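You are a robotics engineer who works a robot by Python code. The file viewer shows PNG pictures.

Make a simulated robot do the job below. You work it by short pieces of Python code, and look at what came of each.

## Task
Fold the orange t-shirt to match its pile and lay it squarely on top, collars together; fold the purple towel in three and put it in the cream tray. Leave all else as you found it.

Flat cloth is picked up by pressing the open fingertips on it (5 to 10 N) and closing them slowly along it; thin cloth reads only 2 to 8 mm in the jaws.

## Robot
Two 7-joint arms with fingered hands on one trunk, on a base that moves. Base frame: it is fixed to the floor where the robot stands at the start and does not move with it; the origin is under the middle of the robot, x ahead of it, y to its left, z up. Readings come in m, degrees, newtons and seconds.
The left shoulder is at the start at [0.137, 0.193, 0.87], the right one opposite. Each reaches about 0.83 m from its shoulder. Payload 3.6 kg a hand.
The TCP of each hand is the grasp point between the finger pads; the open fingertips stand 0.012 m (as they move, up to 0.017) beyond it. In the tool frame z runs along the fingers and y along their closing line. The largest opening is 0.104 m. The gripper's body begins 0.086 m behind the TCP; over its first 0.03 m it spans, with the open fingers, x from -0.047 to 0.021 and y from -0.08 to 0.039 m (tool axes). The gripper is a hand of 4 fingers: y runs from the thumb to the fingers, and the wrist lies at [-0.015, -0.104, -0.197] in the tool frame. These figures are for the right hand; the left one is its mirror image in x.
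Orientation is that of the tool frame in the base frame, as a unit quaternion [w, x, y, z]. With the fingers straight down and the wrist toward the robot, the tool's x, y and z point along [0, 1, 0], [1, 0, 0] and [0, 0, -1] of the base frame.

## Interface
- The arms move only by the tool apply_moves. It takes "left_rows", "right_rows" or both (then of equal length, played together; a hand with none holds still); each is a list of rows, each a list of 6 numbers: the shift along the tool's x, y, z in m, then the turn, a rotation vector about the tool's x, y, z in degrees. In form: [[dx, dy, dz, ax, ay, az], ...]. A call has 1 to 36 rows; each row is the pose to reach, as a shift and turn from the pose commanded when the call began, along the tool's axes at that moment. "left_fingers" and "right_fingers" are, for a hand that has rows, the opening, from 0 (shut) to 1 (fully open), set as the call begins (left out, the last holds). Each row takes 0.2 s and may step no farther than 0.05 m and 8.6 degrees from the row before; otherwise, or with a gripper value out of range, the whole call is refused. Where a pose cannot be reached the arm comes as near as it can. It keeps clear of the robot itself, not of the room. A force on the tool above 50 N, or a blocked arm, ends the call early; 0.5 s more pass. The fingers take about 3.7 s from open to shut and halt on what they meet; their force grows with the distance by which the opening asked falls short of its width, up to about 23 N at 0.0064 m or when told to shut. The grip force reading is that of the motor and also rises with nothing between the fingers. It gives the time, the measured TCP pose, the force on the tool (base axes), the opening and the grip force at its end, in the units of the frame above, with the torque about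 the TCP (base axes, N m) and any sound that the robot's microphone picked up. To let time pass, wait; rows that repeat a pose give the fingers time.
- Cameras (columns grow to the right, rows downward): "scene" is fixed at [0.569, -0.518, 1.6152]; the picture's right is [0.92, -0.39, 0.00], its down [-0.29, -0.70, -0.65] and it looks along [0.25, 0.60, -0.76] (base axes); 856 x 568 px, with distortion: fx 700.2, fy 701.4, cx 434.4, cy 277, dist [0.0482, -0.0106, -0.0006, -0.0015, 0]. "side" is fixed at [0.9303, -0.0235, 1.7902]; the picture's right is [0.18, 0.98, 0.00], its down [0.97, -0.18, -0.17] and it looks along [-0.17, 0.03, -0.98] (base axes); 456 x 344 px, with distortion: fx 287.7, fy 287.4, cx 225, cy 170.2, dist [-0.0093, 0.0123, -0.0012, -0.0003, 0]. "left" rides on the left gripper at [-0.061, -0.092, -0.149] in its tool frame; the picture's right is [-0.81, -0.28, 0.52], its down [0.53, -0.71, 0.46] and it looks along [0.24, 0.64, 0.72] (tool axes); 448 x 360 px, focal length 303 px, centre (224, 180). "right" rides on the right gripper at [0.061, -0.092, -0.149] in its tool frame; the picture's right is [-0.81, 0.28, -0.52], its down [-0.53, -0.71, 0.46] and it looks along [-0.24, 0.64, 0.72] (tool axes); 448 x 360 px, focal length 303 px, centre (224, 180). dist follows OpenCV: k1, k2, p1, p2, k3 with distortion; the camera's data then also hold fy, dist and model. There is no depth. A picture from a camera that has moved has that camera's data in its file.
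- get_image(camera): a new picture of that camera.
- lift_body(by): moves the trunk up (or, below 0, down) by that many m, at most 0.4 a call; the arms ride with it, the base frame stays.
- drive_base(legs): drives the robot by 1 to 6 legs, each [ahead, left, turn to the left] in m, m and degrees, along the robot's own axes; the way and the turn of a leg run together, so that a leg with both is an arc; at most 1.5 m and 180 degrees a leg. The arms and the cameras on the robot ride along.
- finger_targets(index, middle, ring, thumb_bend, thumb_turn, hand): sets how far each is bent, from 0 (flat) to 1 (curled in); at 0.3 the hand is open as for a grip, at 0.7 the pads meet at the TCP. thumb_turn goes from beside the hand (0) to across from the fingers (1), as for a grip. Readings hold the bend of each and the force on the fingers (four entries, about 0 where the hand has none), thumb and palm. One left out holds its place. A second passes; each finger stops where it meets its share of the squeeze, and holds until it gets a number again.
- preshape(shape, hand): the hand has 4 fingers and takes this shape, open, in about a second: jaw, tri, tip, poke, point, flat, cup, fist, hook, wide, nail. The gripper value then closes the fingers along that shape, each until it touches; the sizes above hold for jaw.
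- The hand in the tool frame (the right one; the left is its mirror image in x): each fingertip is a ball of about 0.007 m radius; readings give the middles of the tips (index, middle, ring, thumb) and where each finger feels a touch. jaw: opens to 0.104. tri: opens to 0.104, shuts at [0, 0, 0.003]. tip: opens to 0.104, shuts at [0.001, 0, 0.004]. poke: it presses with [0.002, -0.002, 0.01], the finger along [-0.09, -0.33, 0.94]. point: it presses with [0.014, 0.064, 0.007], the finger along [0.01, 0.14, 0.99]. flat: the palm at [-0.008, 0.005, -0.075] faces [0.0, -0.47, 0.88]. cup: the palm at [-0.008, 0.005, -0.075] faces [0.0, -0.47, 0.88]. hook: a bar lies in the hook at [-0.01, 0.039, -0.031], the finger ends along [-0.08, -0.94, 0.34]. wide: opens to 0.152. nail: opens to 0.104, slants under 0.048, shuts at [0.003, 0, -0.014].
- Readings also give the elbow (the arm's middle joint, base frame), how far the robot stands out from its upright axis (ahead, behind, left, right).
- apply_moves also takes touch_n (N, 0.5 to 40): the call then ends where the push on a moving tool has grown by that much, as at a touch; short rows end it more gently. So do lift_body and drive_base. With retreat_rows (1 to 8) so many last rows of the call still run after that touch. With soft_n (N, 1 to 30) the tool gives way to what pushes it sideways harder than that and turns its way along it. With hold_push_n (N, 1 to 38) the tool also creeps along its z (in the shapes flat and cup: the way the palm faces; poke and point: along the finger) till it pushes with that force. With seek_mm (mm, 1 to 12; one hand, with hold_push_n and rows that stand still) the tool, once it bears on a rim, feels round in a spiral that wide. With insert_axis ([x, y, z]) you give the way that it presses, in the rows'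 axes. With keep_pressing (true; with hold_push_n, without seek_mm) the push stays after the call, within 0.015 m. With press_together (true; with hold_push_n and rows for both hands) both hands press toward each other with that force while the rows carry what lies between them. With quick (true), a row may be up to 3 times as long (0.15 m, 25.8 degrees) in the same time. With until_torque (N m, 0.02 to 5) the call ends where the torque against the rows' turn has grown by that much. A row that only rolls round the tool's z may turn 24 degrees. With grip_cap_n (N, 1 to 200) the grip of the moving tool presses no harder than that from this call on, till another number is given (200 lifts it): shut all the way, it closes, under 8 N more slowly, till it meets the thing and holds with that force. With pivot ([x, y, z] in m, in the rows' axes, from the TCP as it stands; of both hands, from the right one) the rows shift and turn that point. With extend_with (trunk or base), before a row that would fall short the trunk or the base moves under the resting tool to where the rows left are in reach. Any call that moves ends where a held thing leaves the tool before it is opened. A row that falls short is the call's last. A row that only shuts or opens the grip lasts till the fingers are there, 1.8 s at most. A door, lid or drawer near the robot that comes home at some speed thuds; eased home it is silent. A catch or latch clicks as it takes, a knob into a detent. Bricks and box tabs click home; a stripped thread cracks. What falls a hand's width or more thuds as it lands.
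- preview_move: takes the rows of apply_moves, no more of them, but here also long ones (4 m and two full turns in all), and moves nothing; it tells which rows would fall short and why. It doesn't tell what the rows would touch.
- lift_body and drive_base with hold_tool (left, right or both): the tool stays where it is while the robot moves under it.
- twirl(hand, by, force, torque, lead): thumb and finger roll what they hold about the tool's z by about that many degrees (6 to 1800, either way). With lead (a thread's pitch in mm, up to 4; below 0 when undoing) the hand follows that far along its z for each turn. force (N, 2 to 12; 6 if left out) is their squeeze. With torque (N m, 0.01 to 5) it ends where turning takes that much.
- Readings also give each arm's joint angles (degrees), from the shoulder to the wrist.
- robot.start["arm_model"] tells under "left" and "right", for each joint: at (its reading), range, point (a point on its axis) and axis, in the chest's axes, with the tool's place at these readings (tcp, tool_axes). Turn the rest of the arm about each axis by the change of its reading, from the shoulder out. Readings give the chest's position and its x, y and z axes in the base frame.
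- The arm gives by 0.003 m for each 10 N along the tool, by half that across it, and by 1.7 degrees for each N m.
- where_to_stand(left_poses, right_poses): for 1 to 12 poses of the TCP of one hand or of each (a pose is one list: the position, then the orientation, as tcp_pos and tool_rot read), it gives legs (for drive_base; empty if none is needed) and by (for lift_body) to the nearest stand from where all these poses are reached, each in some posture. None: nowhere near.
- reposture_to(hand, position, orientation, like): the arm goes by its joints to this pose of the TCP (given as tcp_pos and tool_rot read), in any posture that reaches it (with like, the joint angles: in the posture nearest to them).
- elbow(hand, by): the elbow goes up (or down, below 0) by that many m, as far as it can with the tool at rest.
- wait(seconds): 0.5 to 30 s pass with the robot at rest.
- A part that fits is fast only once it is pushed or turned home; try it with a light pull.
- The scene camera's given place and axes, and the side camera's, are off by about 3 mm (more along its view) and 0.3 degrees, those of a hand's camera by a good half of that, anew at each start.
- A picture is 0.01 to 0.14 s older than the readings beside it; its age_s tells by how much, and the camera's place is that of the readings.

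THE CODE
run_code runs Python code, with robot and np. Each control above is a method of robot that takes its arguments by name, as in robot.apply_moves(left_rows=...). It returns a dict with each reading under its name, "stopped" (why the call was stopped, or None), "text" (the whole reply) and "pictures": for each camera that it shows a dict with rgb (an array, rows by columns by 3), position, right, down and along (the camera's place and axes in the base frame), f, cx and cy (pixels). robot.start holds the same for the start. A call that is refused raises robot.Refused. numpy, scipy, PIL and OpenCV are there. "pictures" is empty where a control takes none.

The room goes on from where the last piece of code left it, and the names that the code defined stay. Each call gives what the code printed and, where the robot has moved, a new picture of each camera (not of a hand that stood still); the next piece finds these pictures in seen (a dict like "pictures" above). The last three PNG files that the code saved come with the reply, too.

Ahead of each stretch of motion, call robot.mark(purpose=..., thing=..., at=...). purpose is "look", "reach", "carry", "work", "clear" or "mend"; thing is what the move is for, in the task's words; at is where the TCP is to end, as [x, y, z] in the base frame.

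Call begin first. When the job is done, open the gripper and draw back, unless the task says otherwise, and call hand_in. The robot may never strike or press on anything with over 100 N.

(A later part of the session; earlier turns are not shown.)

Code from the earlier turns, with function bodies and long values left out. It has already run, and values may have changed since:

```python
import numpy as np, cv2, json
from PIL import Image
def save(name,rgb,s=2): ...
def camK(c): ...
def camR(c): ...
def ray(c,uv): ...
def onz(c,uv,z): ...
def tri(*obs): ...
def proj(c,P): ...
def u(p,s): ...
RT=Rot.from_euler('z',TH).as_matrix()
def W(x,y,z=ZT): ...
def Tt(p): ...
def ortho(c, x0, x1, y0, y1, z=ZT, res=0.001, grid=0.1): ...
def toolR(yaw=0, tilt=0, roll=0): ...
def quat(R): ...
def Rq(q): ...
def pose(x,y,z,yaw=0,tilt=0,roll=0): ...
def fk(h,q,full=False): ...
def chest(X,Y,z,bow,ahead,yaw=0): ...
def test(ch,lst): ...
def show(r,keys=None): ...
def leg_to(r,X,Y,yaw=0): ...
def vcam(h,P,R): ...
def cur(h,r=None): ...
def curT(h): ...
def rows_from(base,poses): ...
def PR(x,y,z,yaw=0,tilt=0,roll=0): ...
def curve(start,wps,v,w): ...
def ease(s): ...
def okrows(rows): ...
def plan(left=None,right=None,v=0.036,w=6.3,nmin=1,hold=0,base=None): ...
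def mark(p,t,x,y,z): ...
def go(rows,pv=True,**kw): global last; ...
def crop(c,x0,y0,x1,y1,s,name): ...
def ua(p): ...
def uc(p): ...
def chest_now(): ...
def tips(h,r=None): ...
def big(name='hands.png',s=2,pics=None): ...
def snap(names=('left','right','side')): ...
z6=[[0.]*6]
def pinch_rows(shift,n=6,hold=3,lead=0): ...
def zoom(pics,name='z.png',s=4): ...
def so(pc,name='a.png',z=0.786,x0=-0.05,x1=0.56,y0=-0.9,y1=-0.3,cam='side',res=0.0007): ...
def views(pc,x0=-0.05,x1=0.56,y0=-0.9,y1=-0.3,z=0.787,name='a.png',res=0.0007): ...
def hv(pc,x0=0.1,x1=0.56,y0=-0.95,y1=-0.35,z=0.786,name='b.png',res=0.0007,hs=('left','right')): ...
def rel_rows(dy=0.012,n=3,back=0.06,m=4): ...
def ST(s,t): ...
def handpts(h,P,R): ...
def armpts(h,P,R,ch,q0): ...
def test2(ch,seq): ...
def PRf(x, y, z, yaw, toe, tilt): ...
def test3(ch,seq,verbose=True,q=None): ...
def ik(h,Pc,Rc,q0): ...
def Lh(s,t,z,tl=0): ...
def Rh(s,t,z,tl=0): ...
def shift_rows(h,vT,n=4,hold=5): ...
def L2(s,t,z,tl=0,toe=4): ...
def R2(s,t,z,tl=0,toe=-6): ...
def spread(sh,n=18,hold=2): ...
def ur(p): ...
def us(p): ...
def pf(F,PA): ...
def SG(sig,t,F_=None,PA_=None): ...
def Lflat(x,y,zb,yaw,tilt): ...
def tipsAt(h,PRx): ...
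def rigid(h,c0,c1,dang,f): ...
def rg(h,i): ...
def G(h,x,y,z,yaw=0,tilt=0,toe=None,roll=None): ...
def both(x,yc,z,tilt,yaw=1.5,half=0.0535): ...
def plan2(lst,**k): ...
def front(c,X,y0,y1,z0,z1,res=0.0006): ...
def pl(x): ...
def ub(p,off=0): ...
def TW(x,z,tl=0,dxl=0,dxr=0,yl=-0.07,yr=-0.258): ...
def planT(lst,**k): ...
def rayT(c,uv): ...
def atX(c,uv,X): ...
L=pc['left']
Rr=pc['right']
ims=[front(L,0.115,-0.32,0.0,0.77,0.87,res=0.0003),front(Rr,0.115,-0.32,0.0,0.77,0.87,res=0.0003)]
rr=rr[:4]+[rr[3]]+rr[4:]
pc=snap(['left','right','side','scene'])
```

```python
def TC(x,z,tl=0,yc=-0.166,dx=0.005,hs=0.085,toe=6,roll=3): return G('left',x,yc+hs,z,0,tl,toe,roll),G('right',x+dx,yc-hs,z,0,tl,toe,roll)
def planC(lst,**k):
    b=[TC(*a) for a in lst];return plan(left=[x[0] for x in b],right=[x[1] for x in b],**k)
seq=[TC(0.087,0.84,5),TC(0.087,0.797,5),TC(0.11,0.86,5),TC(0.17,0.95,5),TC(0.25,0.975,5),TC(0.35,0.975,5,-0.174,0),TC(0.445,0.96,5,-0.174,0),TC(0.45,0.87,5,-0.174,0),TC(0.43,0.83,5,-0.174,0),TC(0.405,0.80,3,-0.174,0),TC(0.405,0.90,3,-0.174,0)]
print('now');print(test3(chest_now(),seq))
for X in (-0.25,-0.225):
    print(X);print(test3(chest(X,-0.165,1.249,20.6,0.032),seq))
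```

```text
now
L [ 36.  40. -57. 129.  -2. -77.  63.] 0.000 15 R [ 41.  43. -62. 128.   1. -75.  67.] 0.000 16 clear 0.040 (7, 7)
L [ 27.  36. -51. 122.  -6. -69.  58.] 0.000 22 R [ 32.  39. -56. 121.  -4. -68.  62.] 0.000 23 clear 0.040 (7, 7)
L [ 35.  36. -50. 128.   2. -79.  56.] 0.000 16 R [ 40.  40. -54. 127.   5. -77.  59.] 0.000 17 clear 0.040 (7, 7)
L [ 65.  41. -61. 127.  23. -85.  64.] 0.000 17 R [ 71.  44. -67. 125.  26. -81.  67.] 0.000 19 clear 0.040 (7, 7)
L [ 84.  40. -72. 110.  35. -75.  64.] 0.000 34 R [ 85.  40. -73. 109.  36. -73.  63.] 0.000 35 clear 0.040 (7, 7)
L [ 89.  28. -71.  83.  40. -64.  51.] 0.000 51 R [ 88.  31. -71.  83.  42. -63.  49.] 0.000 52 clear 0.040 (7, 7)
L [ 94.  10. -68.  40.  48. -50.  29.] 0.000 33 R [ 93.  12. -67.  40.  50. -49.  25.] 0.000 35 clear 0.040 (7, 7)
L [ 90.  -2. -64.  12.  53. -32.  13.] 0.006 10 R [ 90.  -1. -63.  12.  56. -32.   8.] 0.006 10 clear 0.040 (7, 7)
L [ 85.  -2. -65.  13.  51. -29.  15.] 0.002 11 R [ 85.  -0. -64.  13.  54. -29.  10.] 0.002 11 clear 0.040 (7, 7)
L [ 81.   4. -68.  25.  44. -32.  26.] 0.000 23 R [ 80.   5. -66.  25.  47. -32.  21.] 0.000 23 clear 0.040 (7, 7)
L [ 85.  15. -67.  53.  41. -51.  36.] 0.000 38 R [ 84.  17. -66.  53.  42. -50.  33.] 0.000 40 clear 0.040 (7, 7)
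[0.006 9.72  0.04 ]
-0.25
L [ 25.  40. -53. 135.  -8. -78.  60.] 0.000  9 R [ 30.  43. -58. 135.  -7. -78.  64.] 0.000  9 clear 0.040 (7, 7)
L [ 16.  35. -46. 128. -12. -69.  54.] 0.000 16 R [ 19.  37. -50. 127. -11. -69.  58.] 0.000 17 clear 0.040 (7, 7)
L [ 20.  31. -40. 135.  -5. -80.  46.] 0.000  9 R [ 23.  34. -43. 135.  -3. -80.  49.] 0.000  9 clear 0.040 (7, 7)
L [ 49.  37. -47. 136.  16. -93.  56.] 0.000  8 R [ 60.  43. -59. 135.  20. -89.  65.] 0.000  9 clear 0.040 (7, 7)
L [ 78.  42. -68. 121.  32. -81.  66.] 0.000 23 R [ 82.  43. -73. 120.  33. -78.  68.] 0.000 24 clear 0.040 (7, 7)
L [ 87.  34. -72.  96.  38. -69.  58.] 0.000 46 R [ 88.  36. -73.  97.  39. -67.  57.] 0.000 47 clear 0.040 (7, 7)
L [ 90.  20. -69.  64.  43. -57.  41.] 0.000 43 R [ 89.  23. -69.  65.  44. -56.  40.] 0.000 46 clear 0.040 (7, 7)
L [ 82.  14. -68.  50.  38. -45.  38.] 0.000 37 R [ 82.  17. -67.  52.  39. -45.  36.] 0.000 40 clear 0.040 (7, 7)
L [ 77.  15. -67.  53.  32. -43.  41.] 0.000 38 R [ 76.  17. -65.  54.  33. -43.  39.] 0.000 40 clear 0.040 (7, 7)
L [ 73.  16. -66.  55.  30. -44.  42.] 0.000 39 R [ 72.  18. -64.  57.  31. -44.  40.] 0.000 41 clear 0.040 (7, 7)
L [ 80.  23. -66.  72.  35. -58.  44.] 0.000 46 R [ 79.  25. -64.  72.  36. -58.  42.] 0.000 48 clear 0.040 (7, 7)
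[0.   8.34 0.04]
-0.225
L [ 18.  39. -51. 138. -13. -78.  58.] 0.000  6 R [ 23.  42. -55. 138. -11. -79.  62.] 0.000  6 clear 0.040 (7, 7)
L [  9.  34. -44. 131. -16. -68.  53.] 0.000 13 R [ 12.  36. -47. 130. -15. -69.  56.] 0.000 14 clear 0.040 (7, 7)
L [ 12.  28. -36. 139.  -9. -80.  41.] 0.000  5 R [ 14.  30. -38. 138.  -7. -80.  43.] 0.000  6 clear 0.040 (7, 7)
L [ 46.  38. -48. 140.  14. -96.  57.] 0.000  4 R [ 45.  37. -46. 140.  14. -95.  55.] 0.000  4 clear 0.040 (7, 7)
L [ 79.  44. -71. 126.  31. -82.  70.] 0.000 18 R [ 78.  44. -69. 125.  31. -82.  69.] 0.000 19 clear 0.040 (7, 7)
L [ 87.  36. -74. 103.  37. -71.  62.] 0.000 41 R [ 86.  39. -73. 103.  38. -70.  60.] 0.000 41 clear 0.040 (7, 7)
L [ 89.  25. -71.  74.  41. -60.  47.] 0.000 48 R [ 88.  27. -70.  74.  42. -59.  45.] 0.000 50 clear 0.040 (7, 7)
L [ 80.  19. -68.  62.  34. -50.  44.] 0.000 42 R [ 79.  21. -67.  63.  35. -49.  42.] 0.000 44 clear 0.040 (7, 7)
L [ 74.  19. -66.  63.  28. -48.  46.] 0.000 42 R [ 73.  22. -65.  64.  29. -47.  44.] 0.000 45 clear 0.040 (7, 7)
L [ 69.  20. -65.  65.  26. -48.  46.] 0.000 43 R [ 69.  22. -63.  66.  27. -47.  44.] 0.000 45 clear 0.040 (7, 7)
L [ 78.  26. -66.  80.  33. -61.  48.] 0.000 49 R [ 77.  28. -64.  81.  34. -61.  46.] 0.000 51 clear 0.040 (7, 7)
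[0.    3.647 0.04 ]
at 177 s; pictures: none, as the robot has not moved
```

```python
mark('reach','purple towel (folded strip, near edge)',0.085,-0.081,0.797)
rows=planC([(0.072,0.868,32,-0.166,0.005,0.092,3),(0.082,0.850,12),(0.085,0.832,5)],v=0.02,w=6.5)
print(len(rows['left_rows']))
r=go(rows,left_fingers=0.33,right_fingers=0.33)
print(tips('left'),tips('right'))
pc=snap(['left','right','side']);big(pics=pc)
Image.fromarray(np.vstack([np.hstack([ortho(pc[h],0.03,0.2,-0.34,0.02,z=z,res=0.0005,grid=0.05) for h in ('left','right')]) for z in (0.79,0.802)])).save('b.png')
```

```text
8
stopped: None t 179.2
left T [ 0.0849 -0.0816  0.8319] y [ 0.99 -0.11  0.1 ] z [ 0.09 -0.05 -0.99] F [ 0.3  0.4 -0.2] w 0.0341 gf 0.0 ff [0.0, 0.1, 0.0, 0.0, 0.0, 0.1] q [35.7, 40.7, -58.9, 127.9, -2.8, -75.3, 64.5]
right T [ 0.0906 -0.2508  0.8317] y [0.99 0.1  0.09] z [ 0.09  0.05 -0.99] F [-0.  -0.4  0. ] w 0.0338 gf 0.2 ff [0.1, 0.0, 0.0, 0.0, 0.0, 0.0] q [43.0, 44.1, -65.9, 127.1, -0.3, -73.7, 69.7]
base [-0.2965 -0.1587] -0.5726854156536803 chest [-0.2629 -0.1609  1.2505] bow 20.5 out [0.44, 0.26, 0.45, 0.46] [-0.47, 0.067]
[[ 0.1078 -0.0905  0.8301]
 [ 0.1116 -0.0737  0.8298]
 [ 0.1124 -0.0566  0.8325]
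 [ 0.0603 -0.0791  0.8267]] [[ 0.1142 -0.2417  0.8309]
 [ 0.1166 -0.2596  0.8291]
 [ 0.117  -0.2761  0.8334]
 [ 0.066  -0.253   0.8257]]
at 179 s; pictures: scene, right, left, side, hands.png, b.png
```

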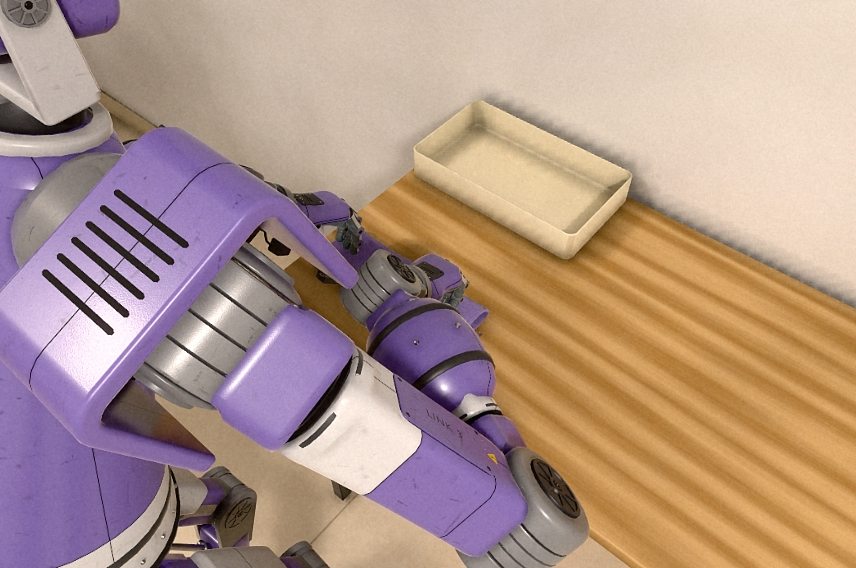

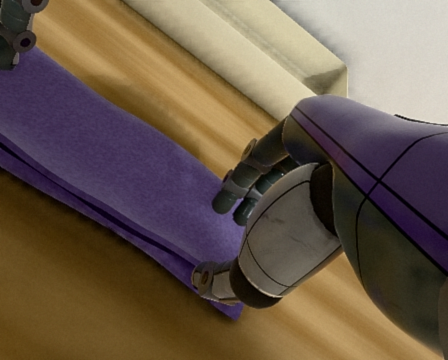

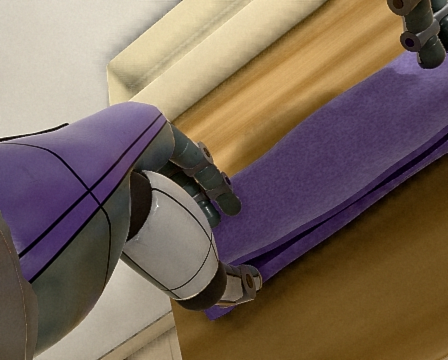

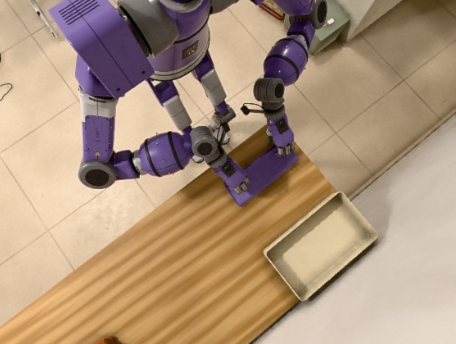

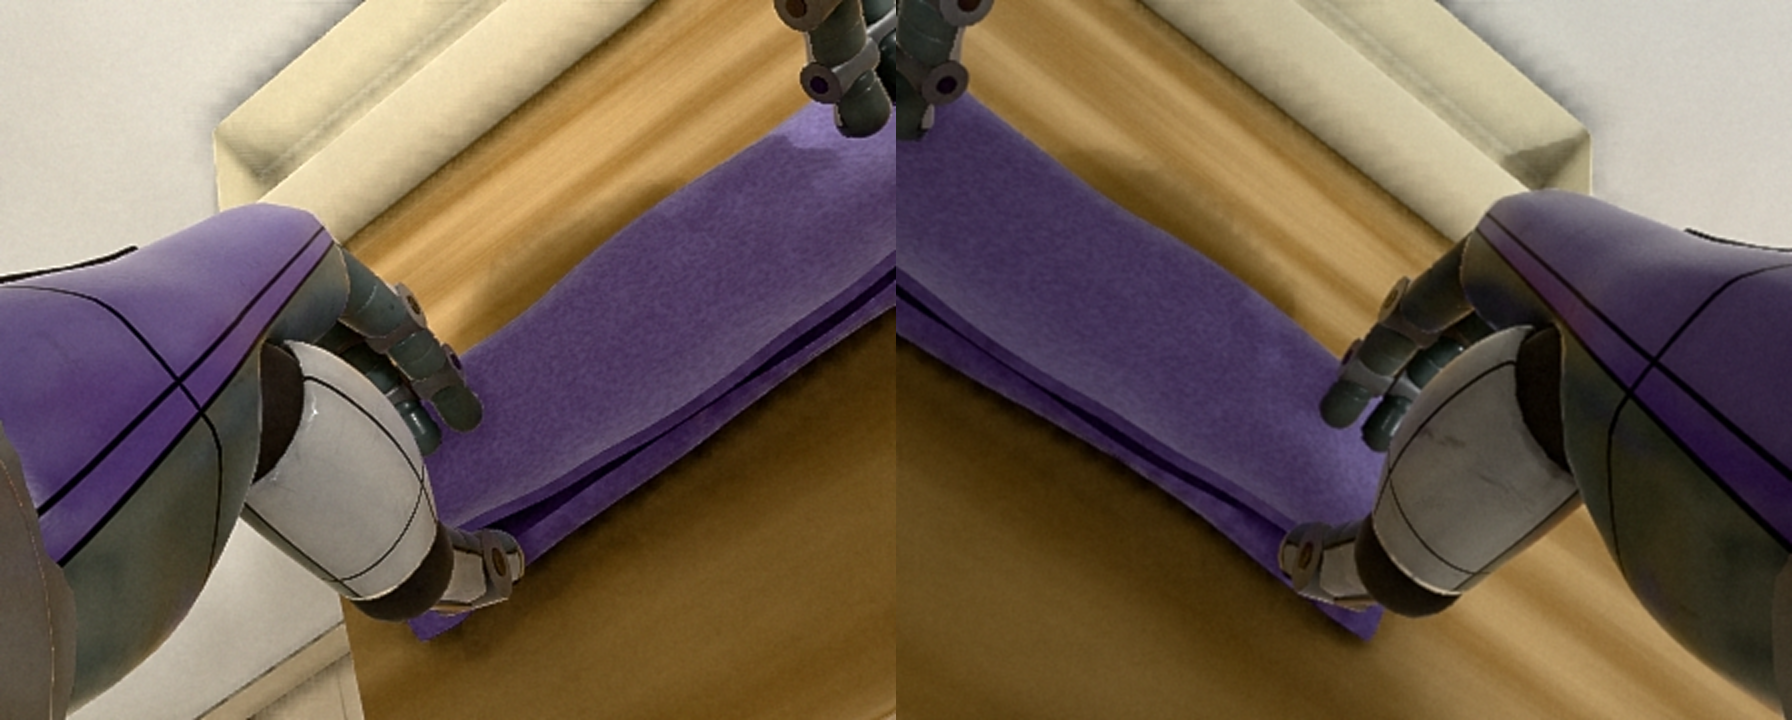

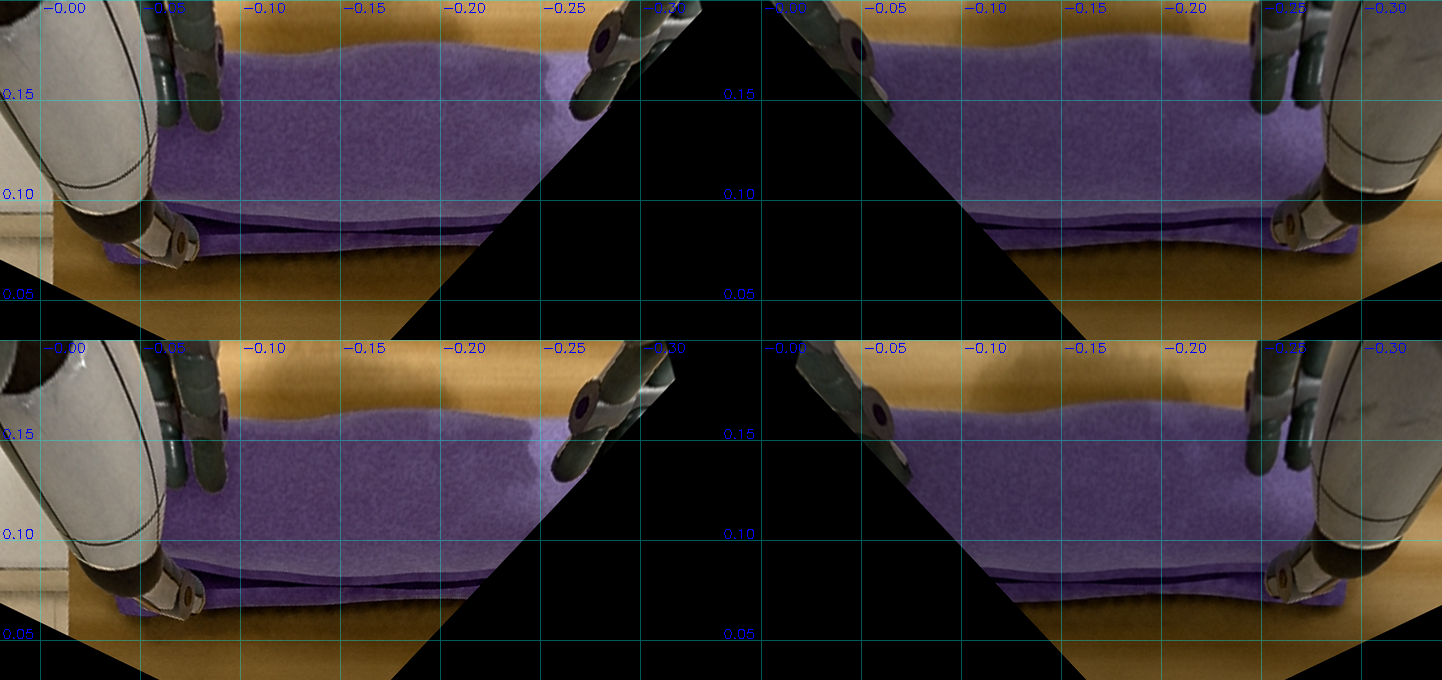

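```python
rows=planC([(0.0865,0.812,5),(0.087,0.79,5)],v=0.012)
r=go(rows,touch_n=4)
r=go(dict(left_rows=z6*3,right_rows=z6*3),pv=False,hold_push_n=7)
print(tips('left'),tips('right'))
pc=snap(['left','right']);zoom(pc)
```

```text
stopped: stopped in row 4 (left hand): the force on the tool changed by as much as was asked; the commanded pose now lies on the row's line, as far along as the tool got t 181.5
left T [ 0.0869 -0.0801  0.7984] y [ 0.99 -0.11  0.1 ] z [ 0.09 -0.05 -0.99] F [0.3 0.6 2.3] w 0.0344 gf 0.3 ff [0.0, 0.0, 0.0, 0.1, 0.1, 0.0] q [34.6, 40.0, -60.5, 122.1, -5.8, -70.0, 66.1]
right T [ 0.0917 -0.2519  0.7985] y [0.99 0.11 0.1 ] z [ 0.09  0.05 -0.99] F [-0.4 -0.7  3.1] w 0.0341 gf 0.1 ff [0.1, 0.0, 0.1, 0.1, 0.1, 0.0] q [40.5, 43.1, -66.5, 121.4, -3.9, -68.0, 70.4]
base [-0.2965 -0.1587] -0.5726854156536803 chest [-0.2636 -0.161   1.25  ] bow 20.5 out [0.45, 0.26, 0.45, 0.46] [-0.47, 0.066]
stopped: None t 182.4
left T [ 0.0872 -0.0807  0.7973] y [ 0.99 -0.11  0.1 ] z [ 0.09 -0.05 -0.99] F [-0.7  1.   5.3] w 0.0335 gf 0.0 ff [0.0, 0.0, 0.1, 0.0, 0.0, 0.1] q [34.4, 39.8, -60.6, 121.7, -6.1, -69.7, 66.2]
right T [ 0.0923 -0.2515  0.7971] y [0.99 0.11 0.1 ] z [ 0.09  0.05 -0.99] F [-0.7 -1.4  5.7] w 0.0347 gf 0.0 ff [0.1, 0.0, 0.0, 0.1, 0.1, 0.0] q [40.4, 42.9, -66.5, 121.0, -4.2, -67.7, 70.5]
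base [-0.2965 -0.1587] -0.5726854156536803 chest [-0.2639 -0.161   1.2501] bow 20.5 out [0.45, 0.26, 0.45, 0.46] [-0.47, 0.066]
[[ 0.1101 -0.0896  0.7955]
 [ 0.1127 -0.0724  0.7952]
 [ 0.1147 -0.0558  0.7982]
 [ 0.0625 -0.0782  0.792 ]] [[ 0.1158 -0.2423  0.7964]
 [ 0.1183 -0.2601  0.7947]
 [ 0.1202 -0.2749  0.7985]
 [ 0.0677 -0.254   0.791 ]]
at 182 s; pictures: scene, right, left, side, z.png
```

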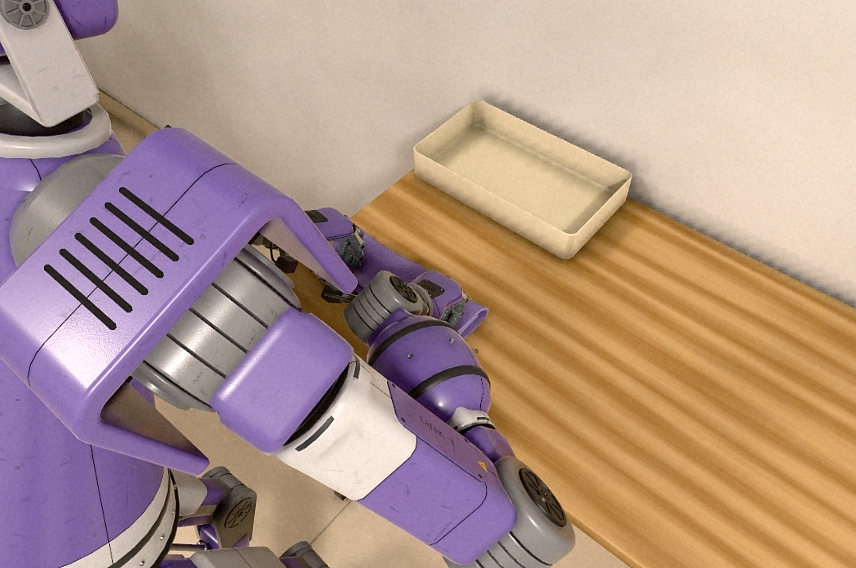

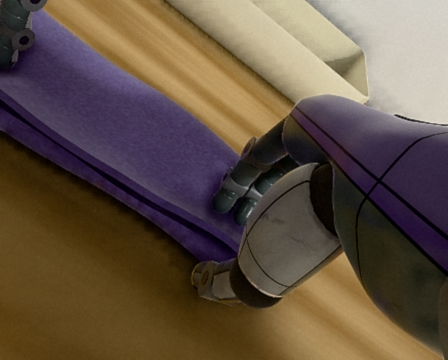

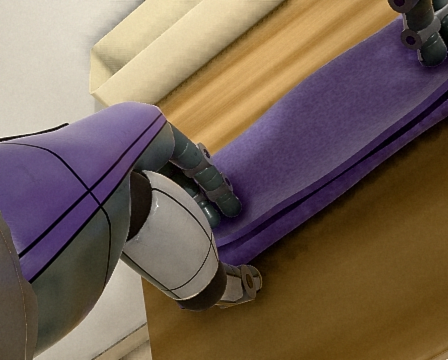

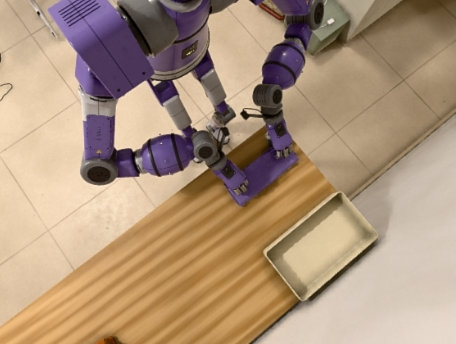

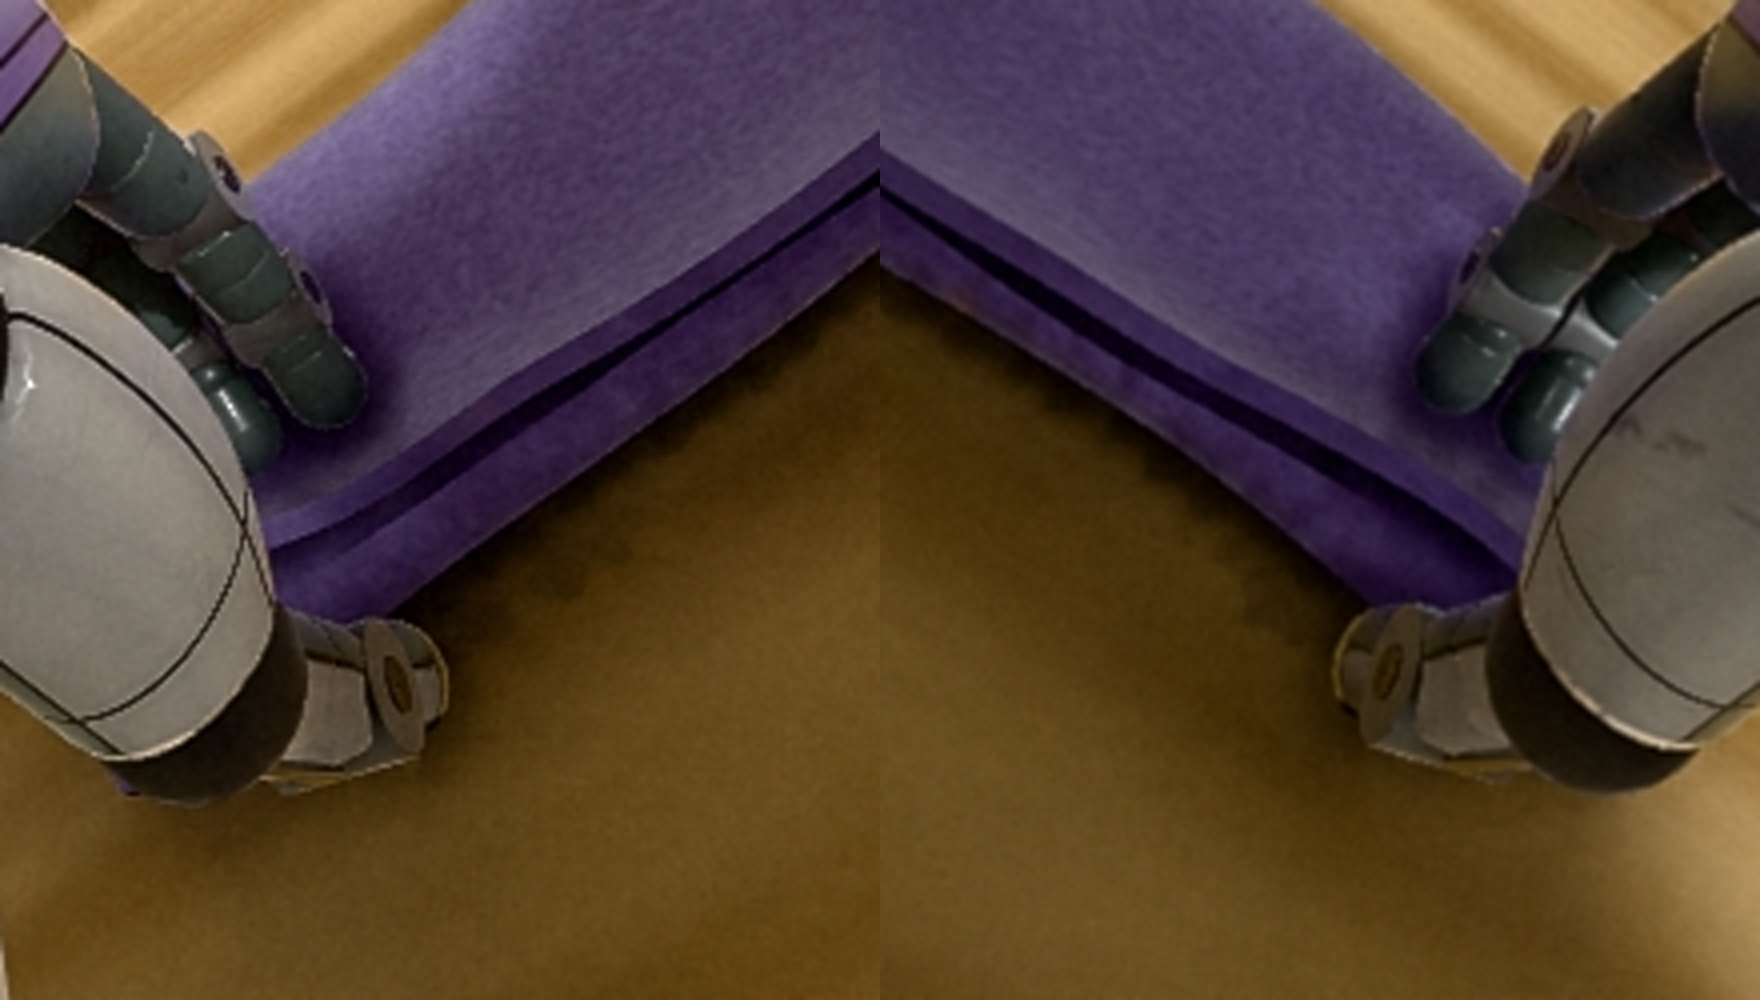

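```python
mark('work','purple towel (pinch folded strip)',0.098,-0.081,0.797)
sc=[[0,-0.0002,0.00175,-4,0,0]]+[[0,-0.0002+0.9976*s,0.00175-0.0698*s,-4,0,0] for s in (0.002,0.005,0.008,0.011,0.011,0.011,0.011,0.011)]
r=go(dict(left_rows=sc,right_rows=sc),pv=False,hold_push_n=7,left_fingers=0,right_fingers=0)
print(tips('left'),tips('right'))
pc=snap(['left','right','side','scene']);zoom(pc);big(pics=pc)
crop(pc['scene'],320,200,520,370,5,'c.png')
```

```text
stopped: None t 184.7
left T [ 0.0982 -0.0832  0.799 ] y [ 0.98 -0.1   0.16] z [ 0.16 -0.06 -0.99] F [-0.  -1.6  6.4] w 0.0 gf 22.8 ff [0.0, 0.0, 0.1, 0.0, 0.0, 0.1] q [33.4, 39.3, -60.2, 120.6, -10.7, -66.9, 67.7]
right T [ 0.1039 -0.2485  0.7995] y [0.98 0.11 0.16] z [ 0.16  0.06 -0.99] F [0.3 0.4 8.2] w 0.0 gf 23.1 ff [0.0, 0.0, 0.0, 0.0, 0.1, 0.0] q [39.6, 42.1, -66.2, 119.9, -8.8, -65.7, 71.5]
base [-0.2965 -0.1587] -0.5726854156536803 chest [-0.2638 -0.161   1.25  ] bow 20.5 out [0.44, 0.26, 0.44, 0.45] [-0.47, 0.066]
[[ 0.1033 -0.0904  0.7947]
 [ 0.105  -0.0738  0.7959]
 [ 0.1028 -0.0547  0.7981]
 [ 0.0869 -0.0848  0.7947]] [[ 0.1103 -0.2419  0.7954]
 [ 0.1103 -0.2565  0.7976]
 [ 0.1078 -0.2766  0.7979]
 [ 0.0915 -0.2498  0.7948]]
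at 185 s; pictures: scene, right, left, side, z.png, hands.png, c.png
```

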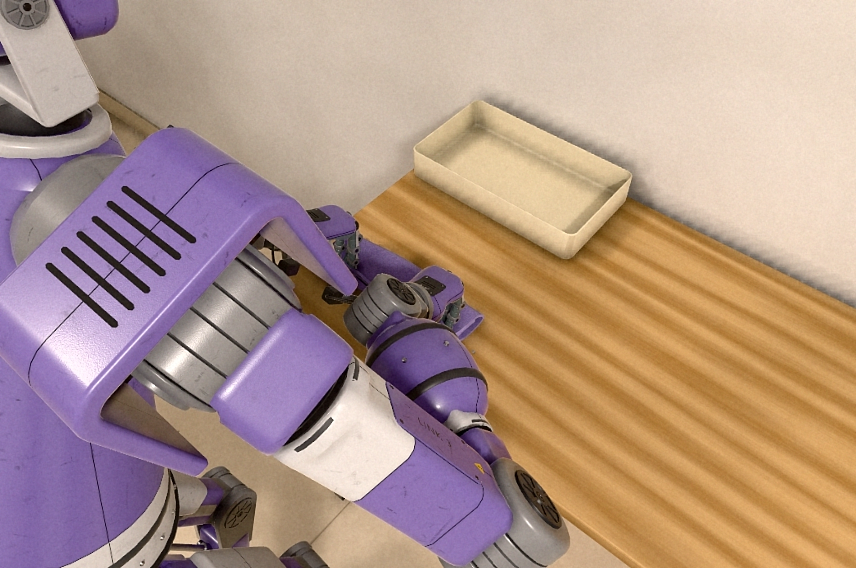

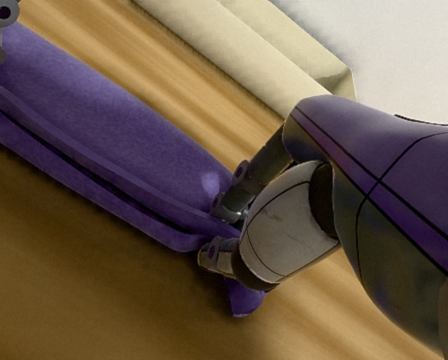

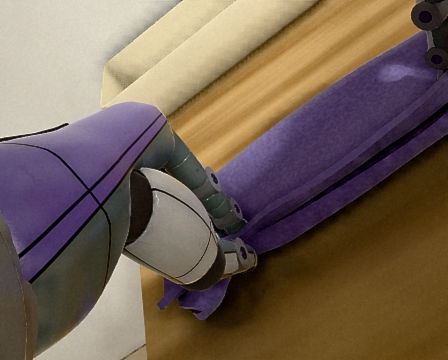

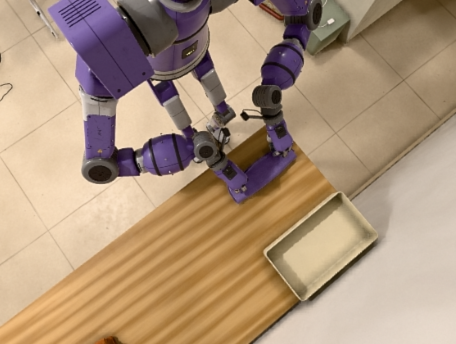

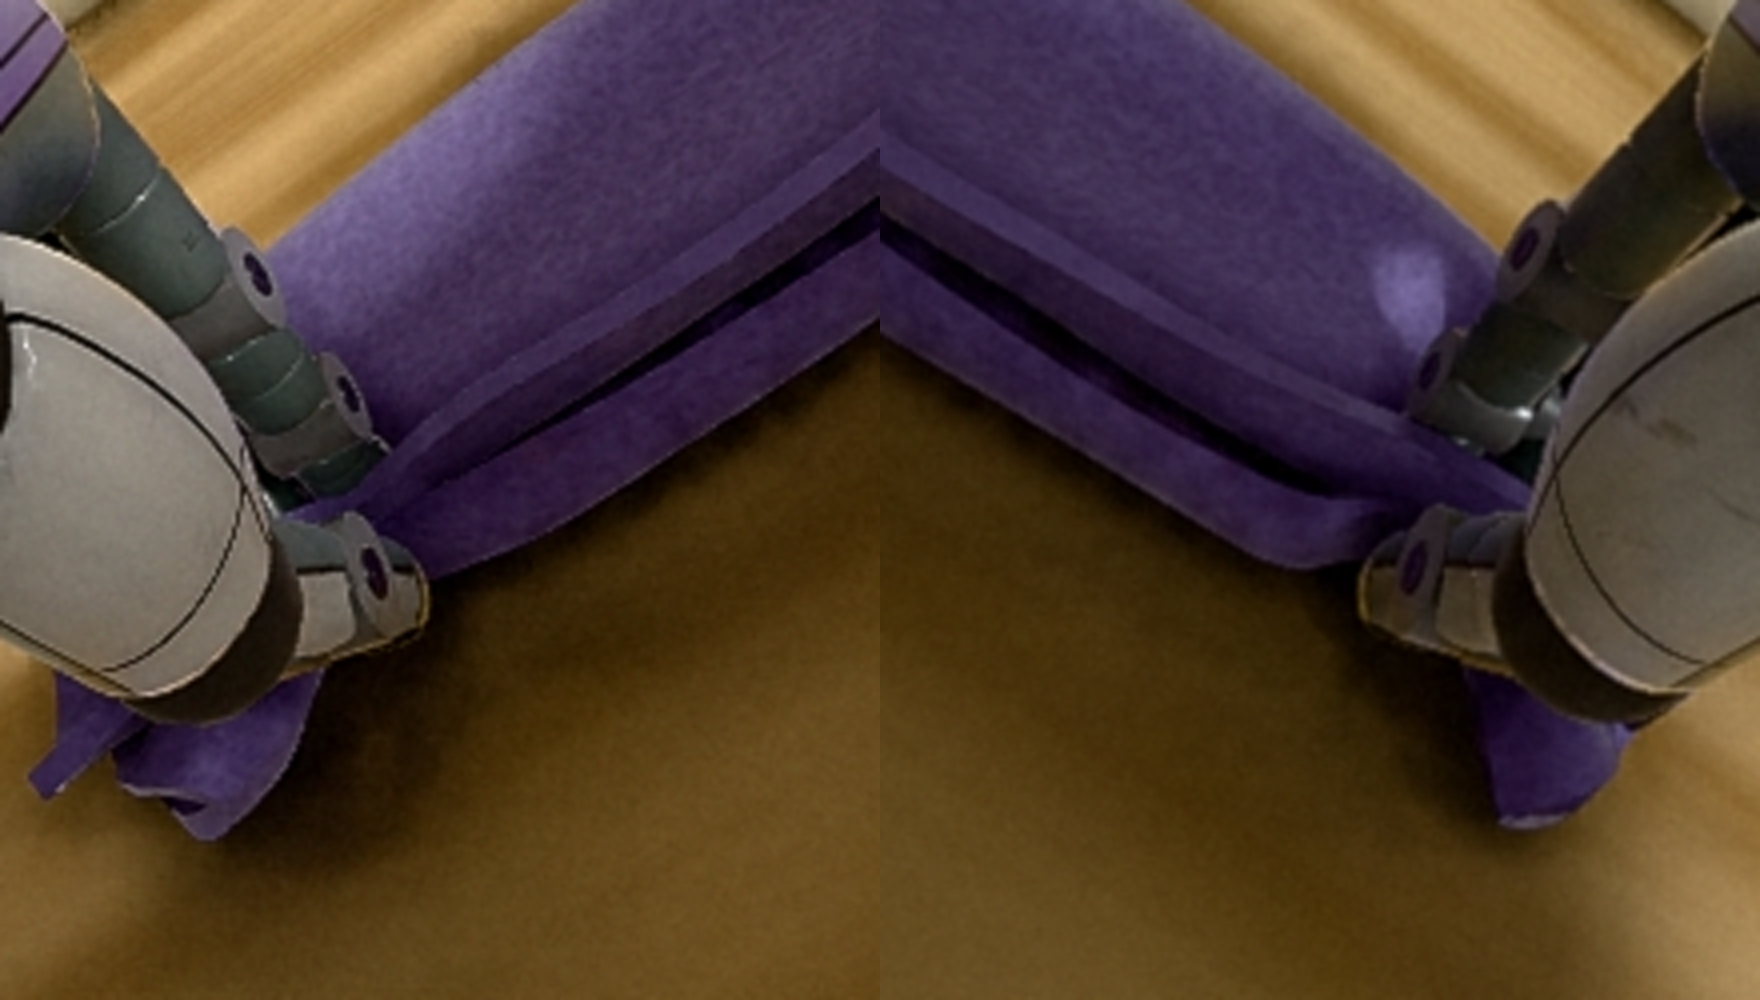

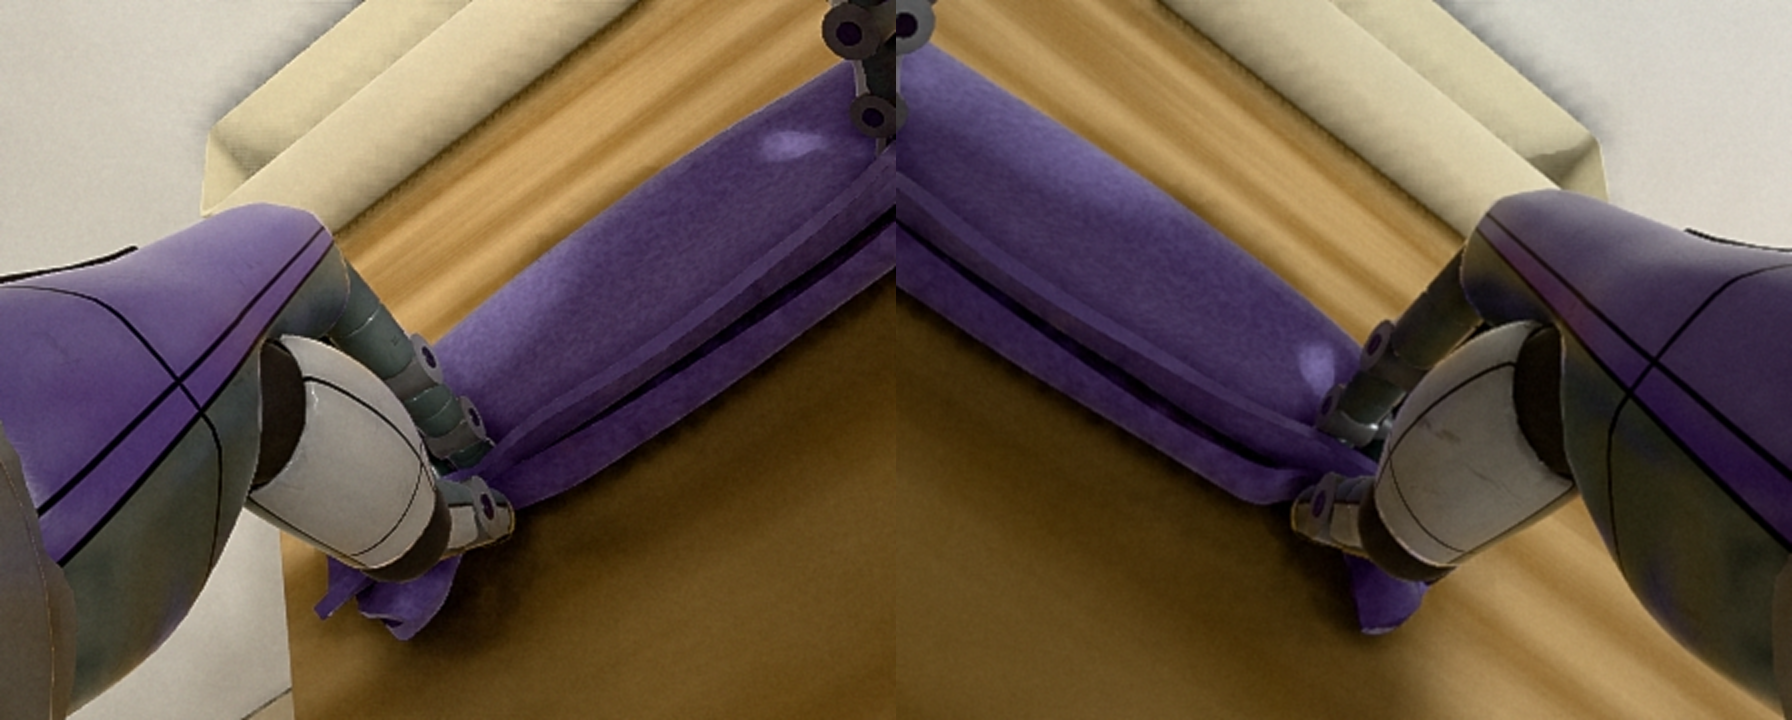

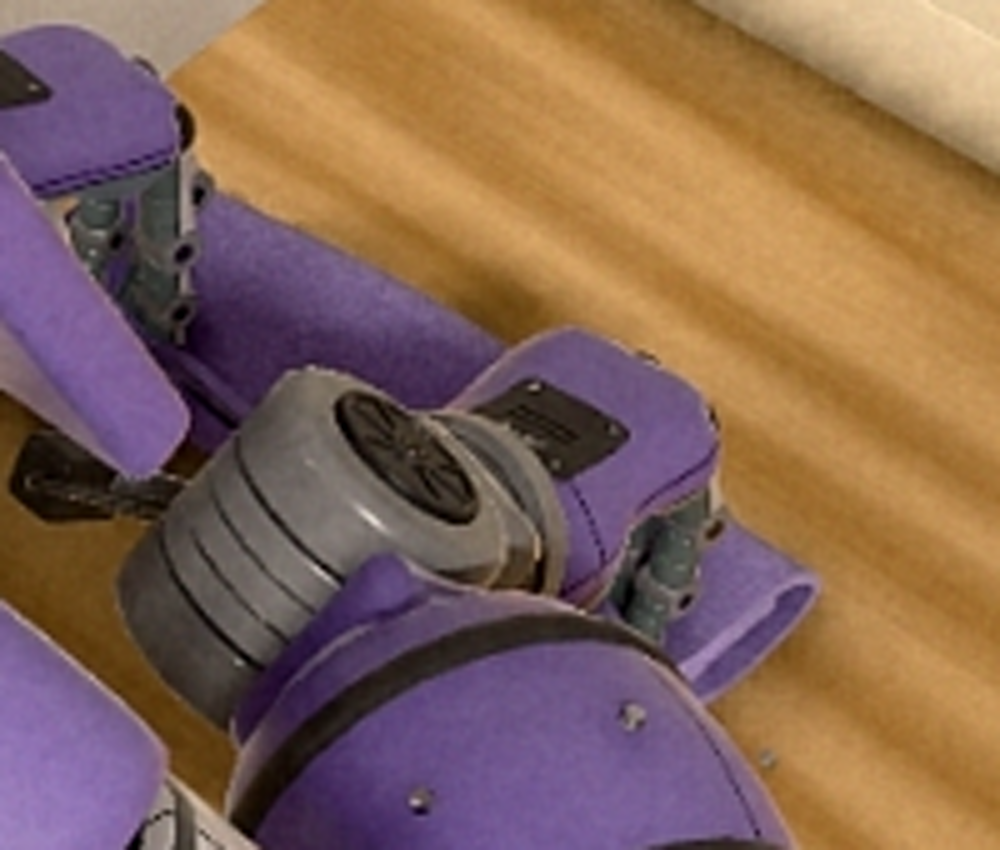

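```python
mark('carry','purple towel to the cream tray',0.405,-0.091,0.803)
hs=0.083
rows=planC([(0.102,0.82,9,-0.166,0.005,hs),(0.118,0.865,9,-0.166,0.005,hs)],v=0.016)
print(len(rows['left_rows']))
r=go(rows)
pc=snap(['left','right','side','scene']);big(pics=pc)
crop(pc['scene'],320,180,520,370,5,'c.png')
Image.fromarray(np.vstack([front(pc[h],0.125,-0.34,0.02,0.76,0.89,res=0.0004) for h in ('left','right')])).save('b.png')
```

```text
5
stopped: None t 186.3
left T [ 0.1178 -0.0815  0.8622] y [ 0.98 -0.1   0.16] z [ 0.15 -0.05 -0.99] F [ 0.4 -0.8 -0.4] w 0.0 gf 23.1 ff [0.0, 0.0, 0.0, 0.0, 0.0, 0.0] q [39.8, 39.7, -56.9, 128.0, -1.5, -76.7, 62.5]
right T [ 0.1222 -0.2501  0.8614] y [0.98 0.1  0.16] z [ 0.16  0.05 -0.99] F [-0.1  0.5 -0.3] w 0.0 gf 23.5 ff [0.1, 0.0, 0.1, 0.1, 0.1, 0.0] q [44.9, 42.7, -61.8, 127.2, 0.8, -74.5, 66.2]
base [-0.2965 -0.1587] -0.5726854156536803 chest [-0.2631 -0.1609  1.25  ] bow 20.5 out [0.46, 0.26, 0.45, 0.46] [-0.47, 0.066]
at 187 s; pictures: scene, right, left, side, hands.png, c.png, b.png
```

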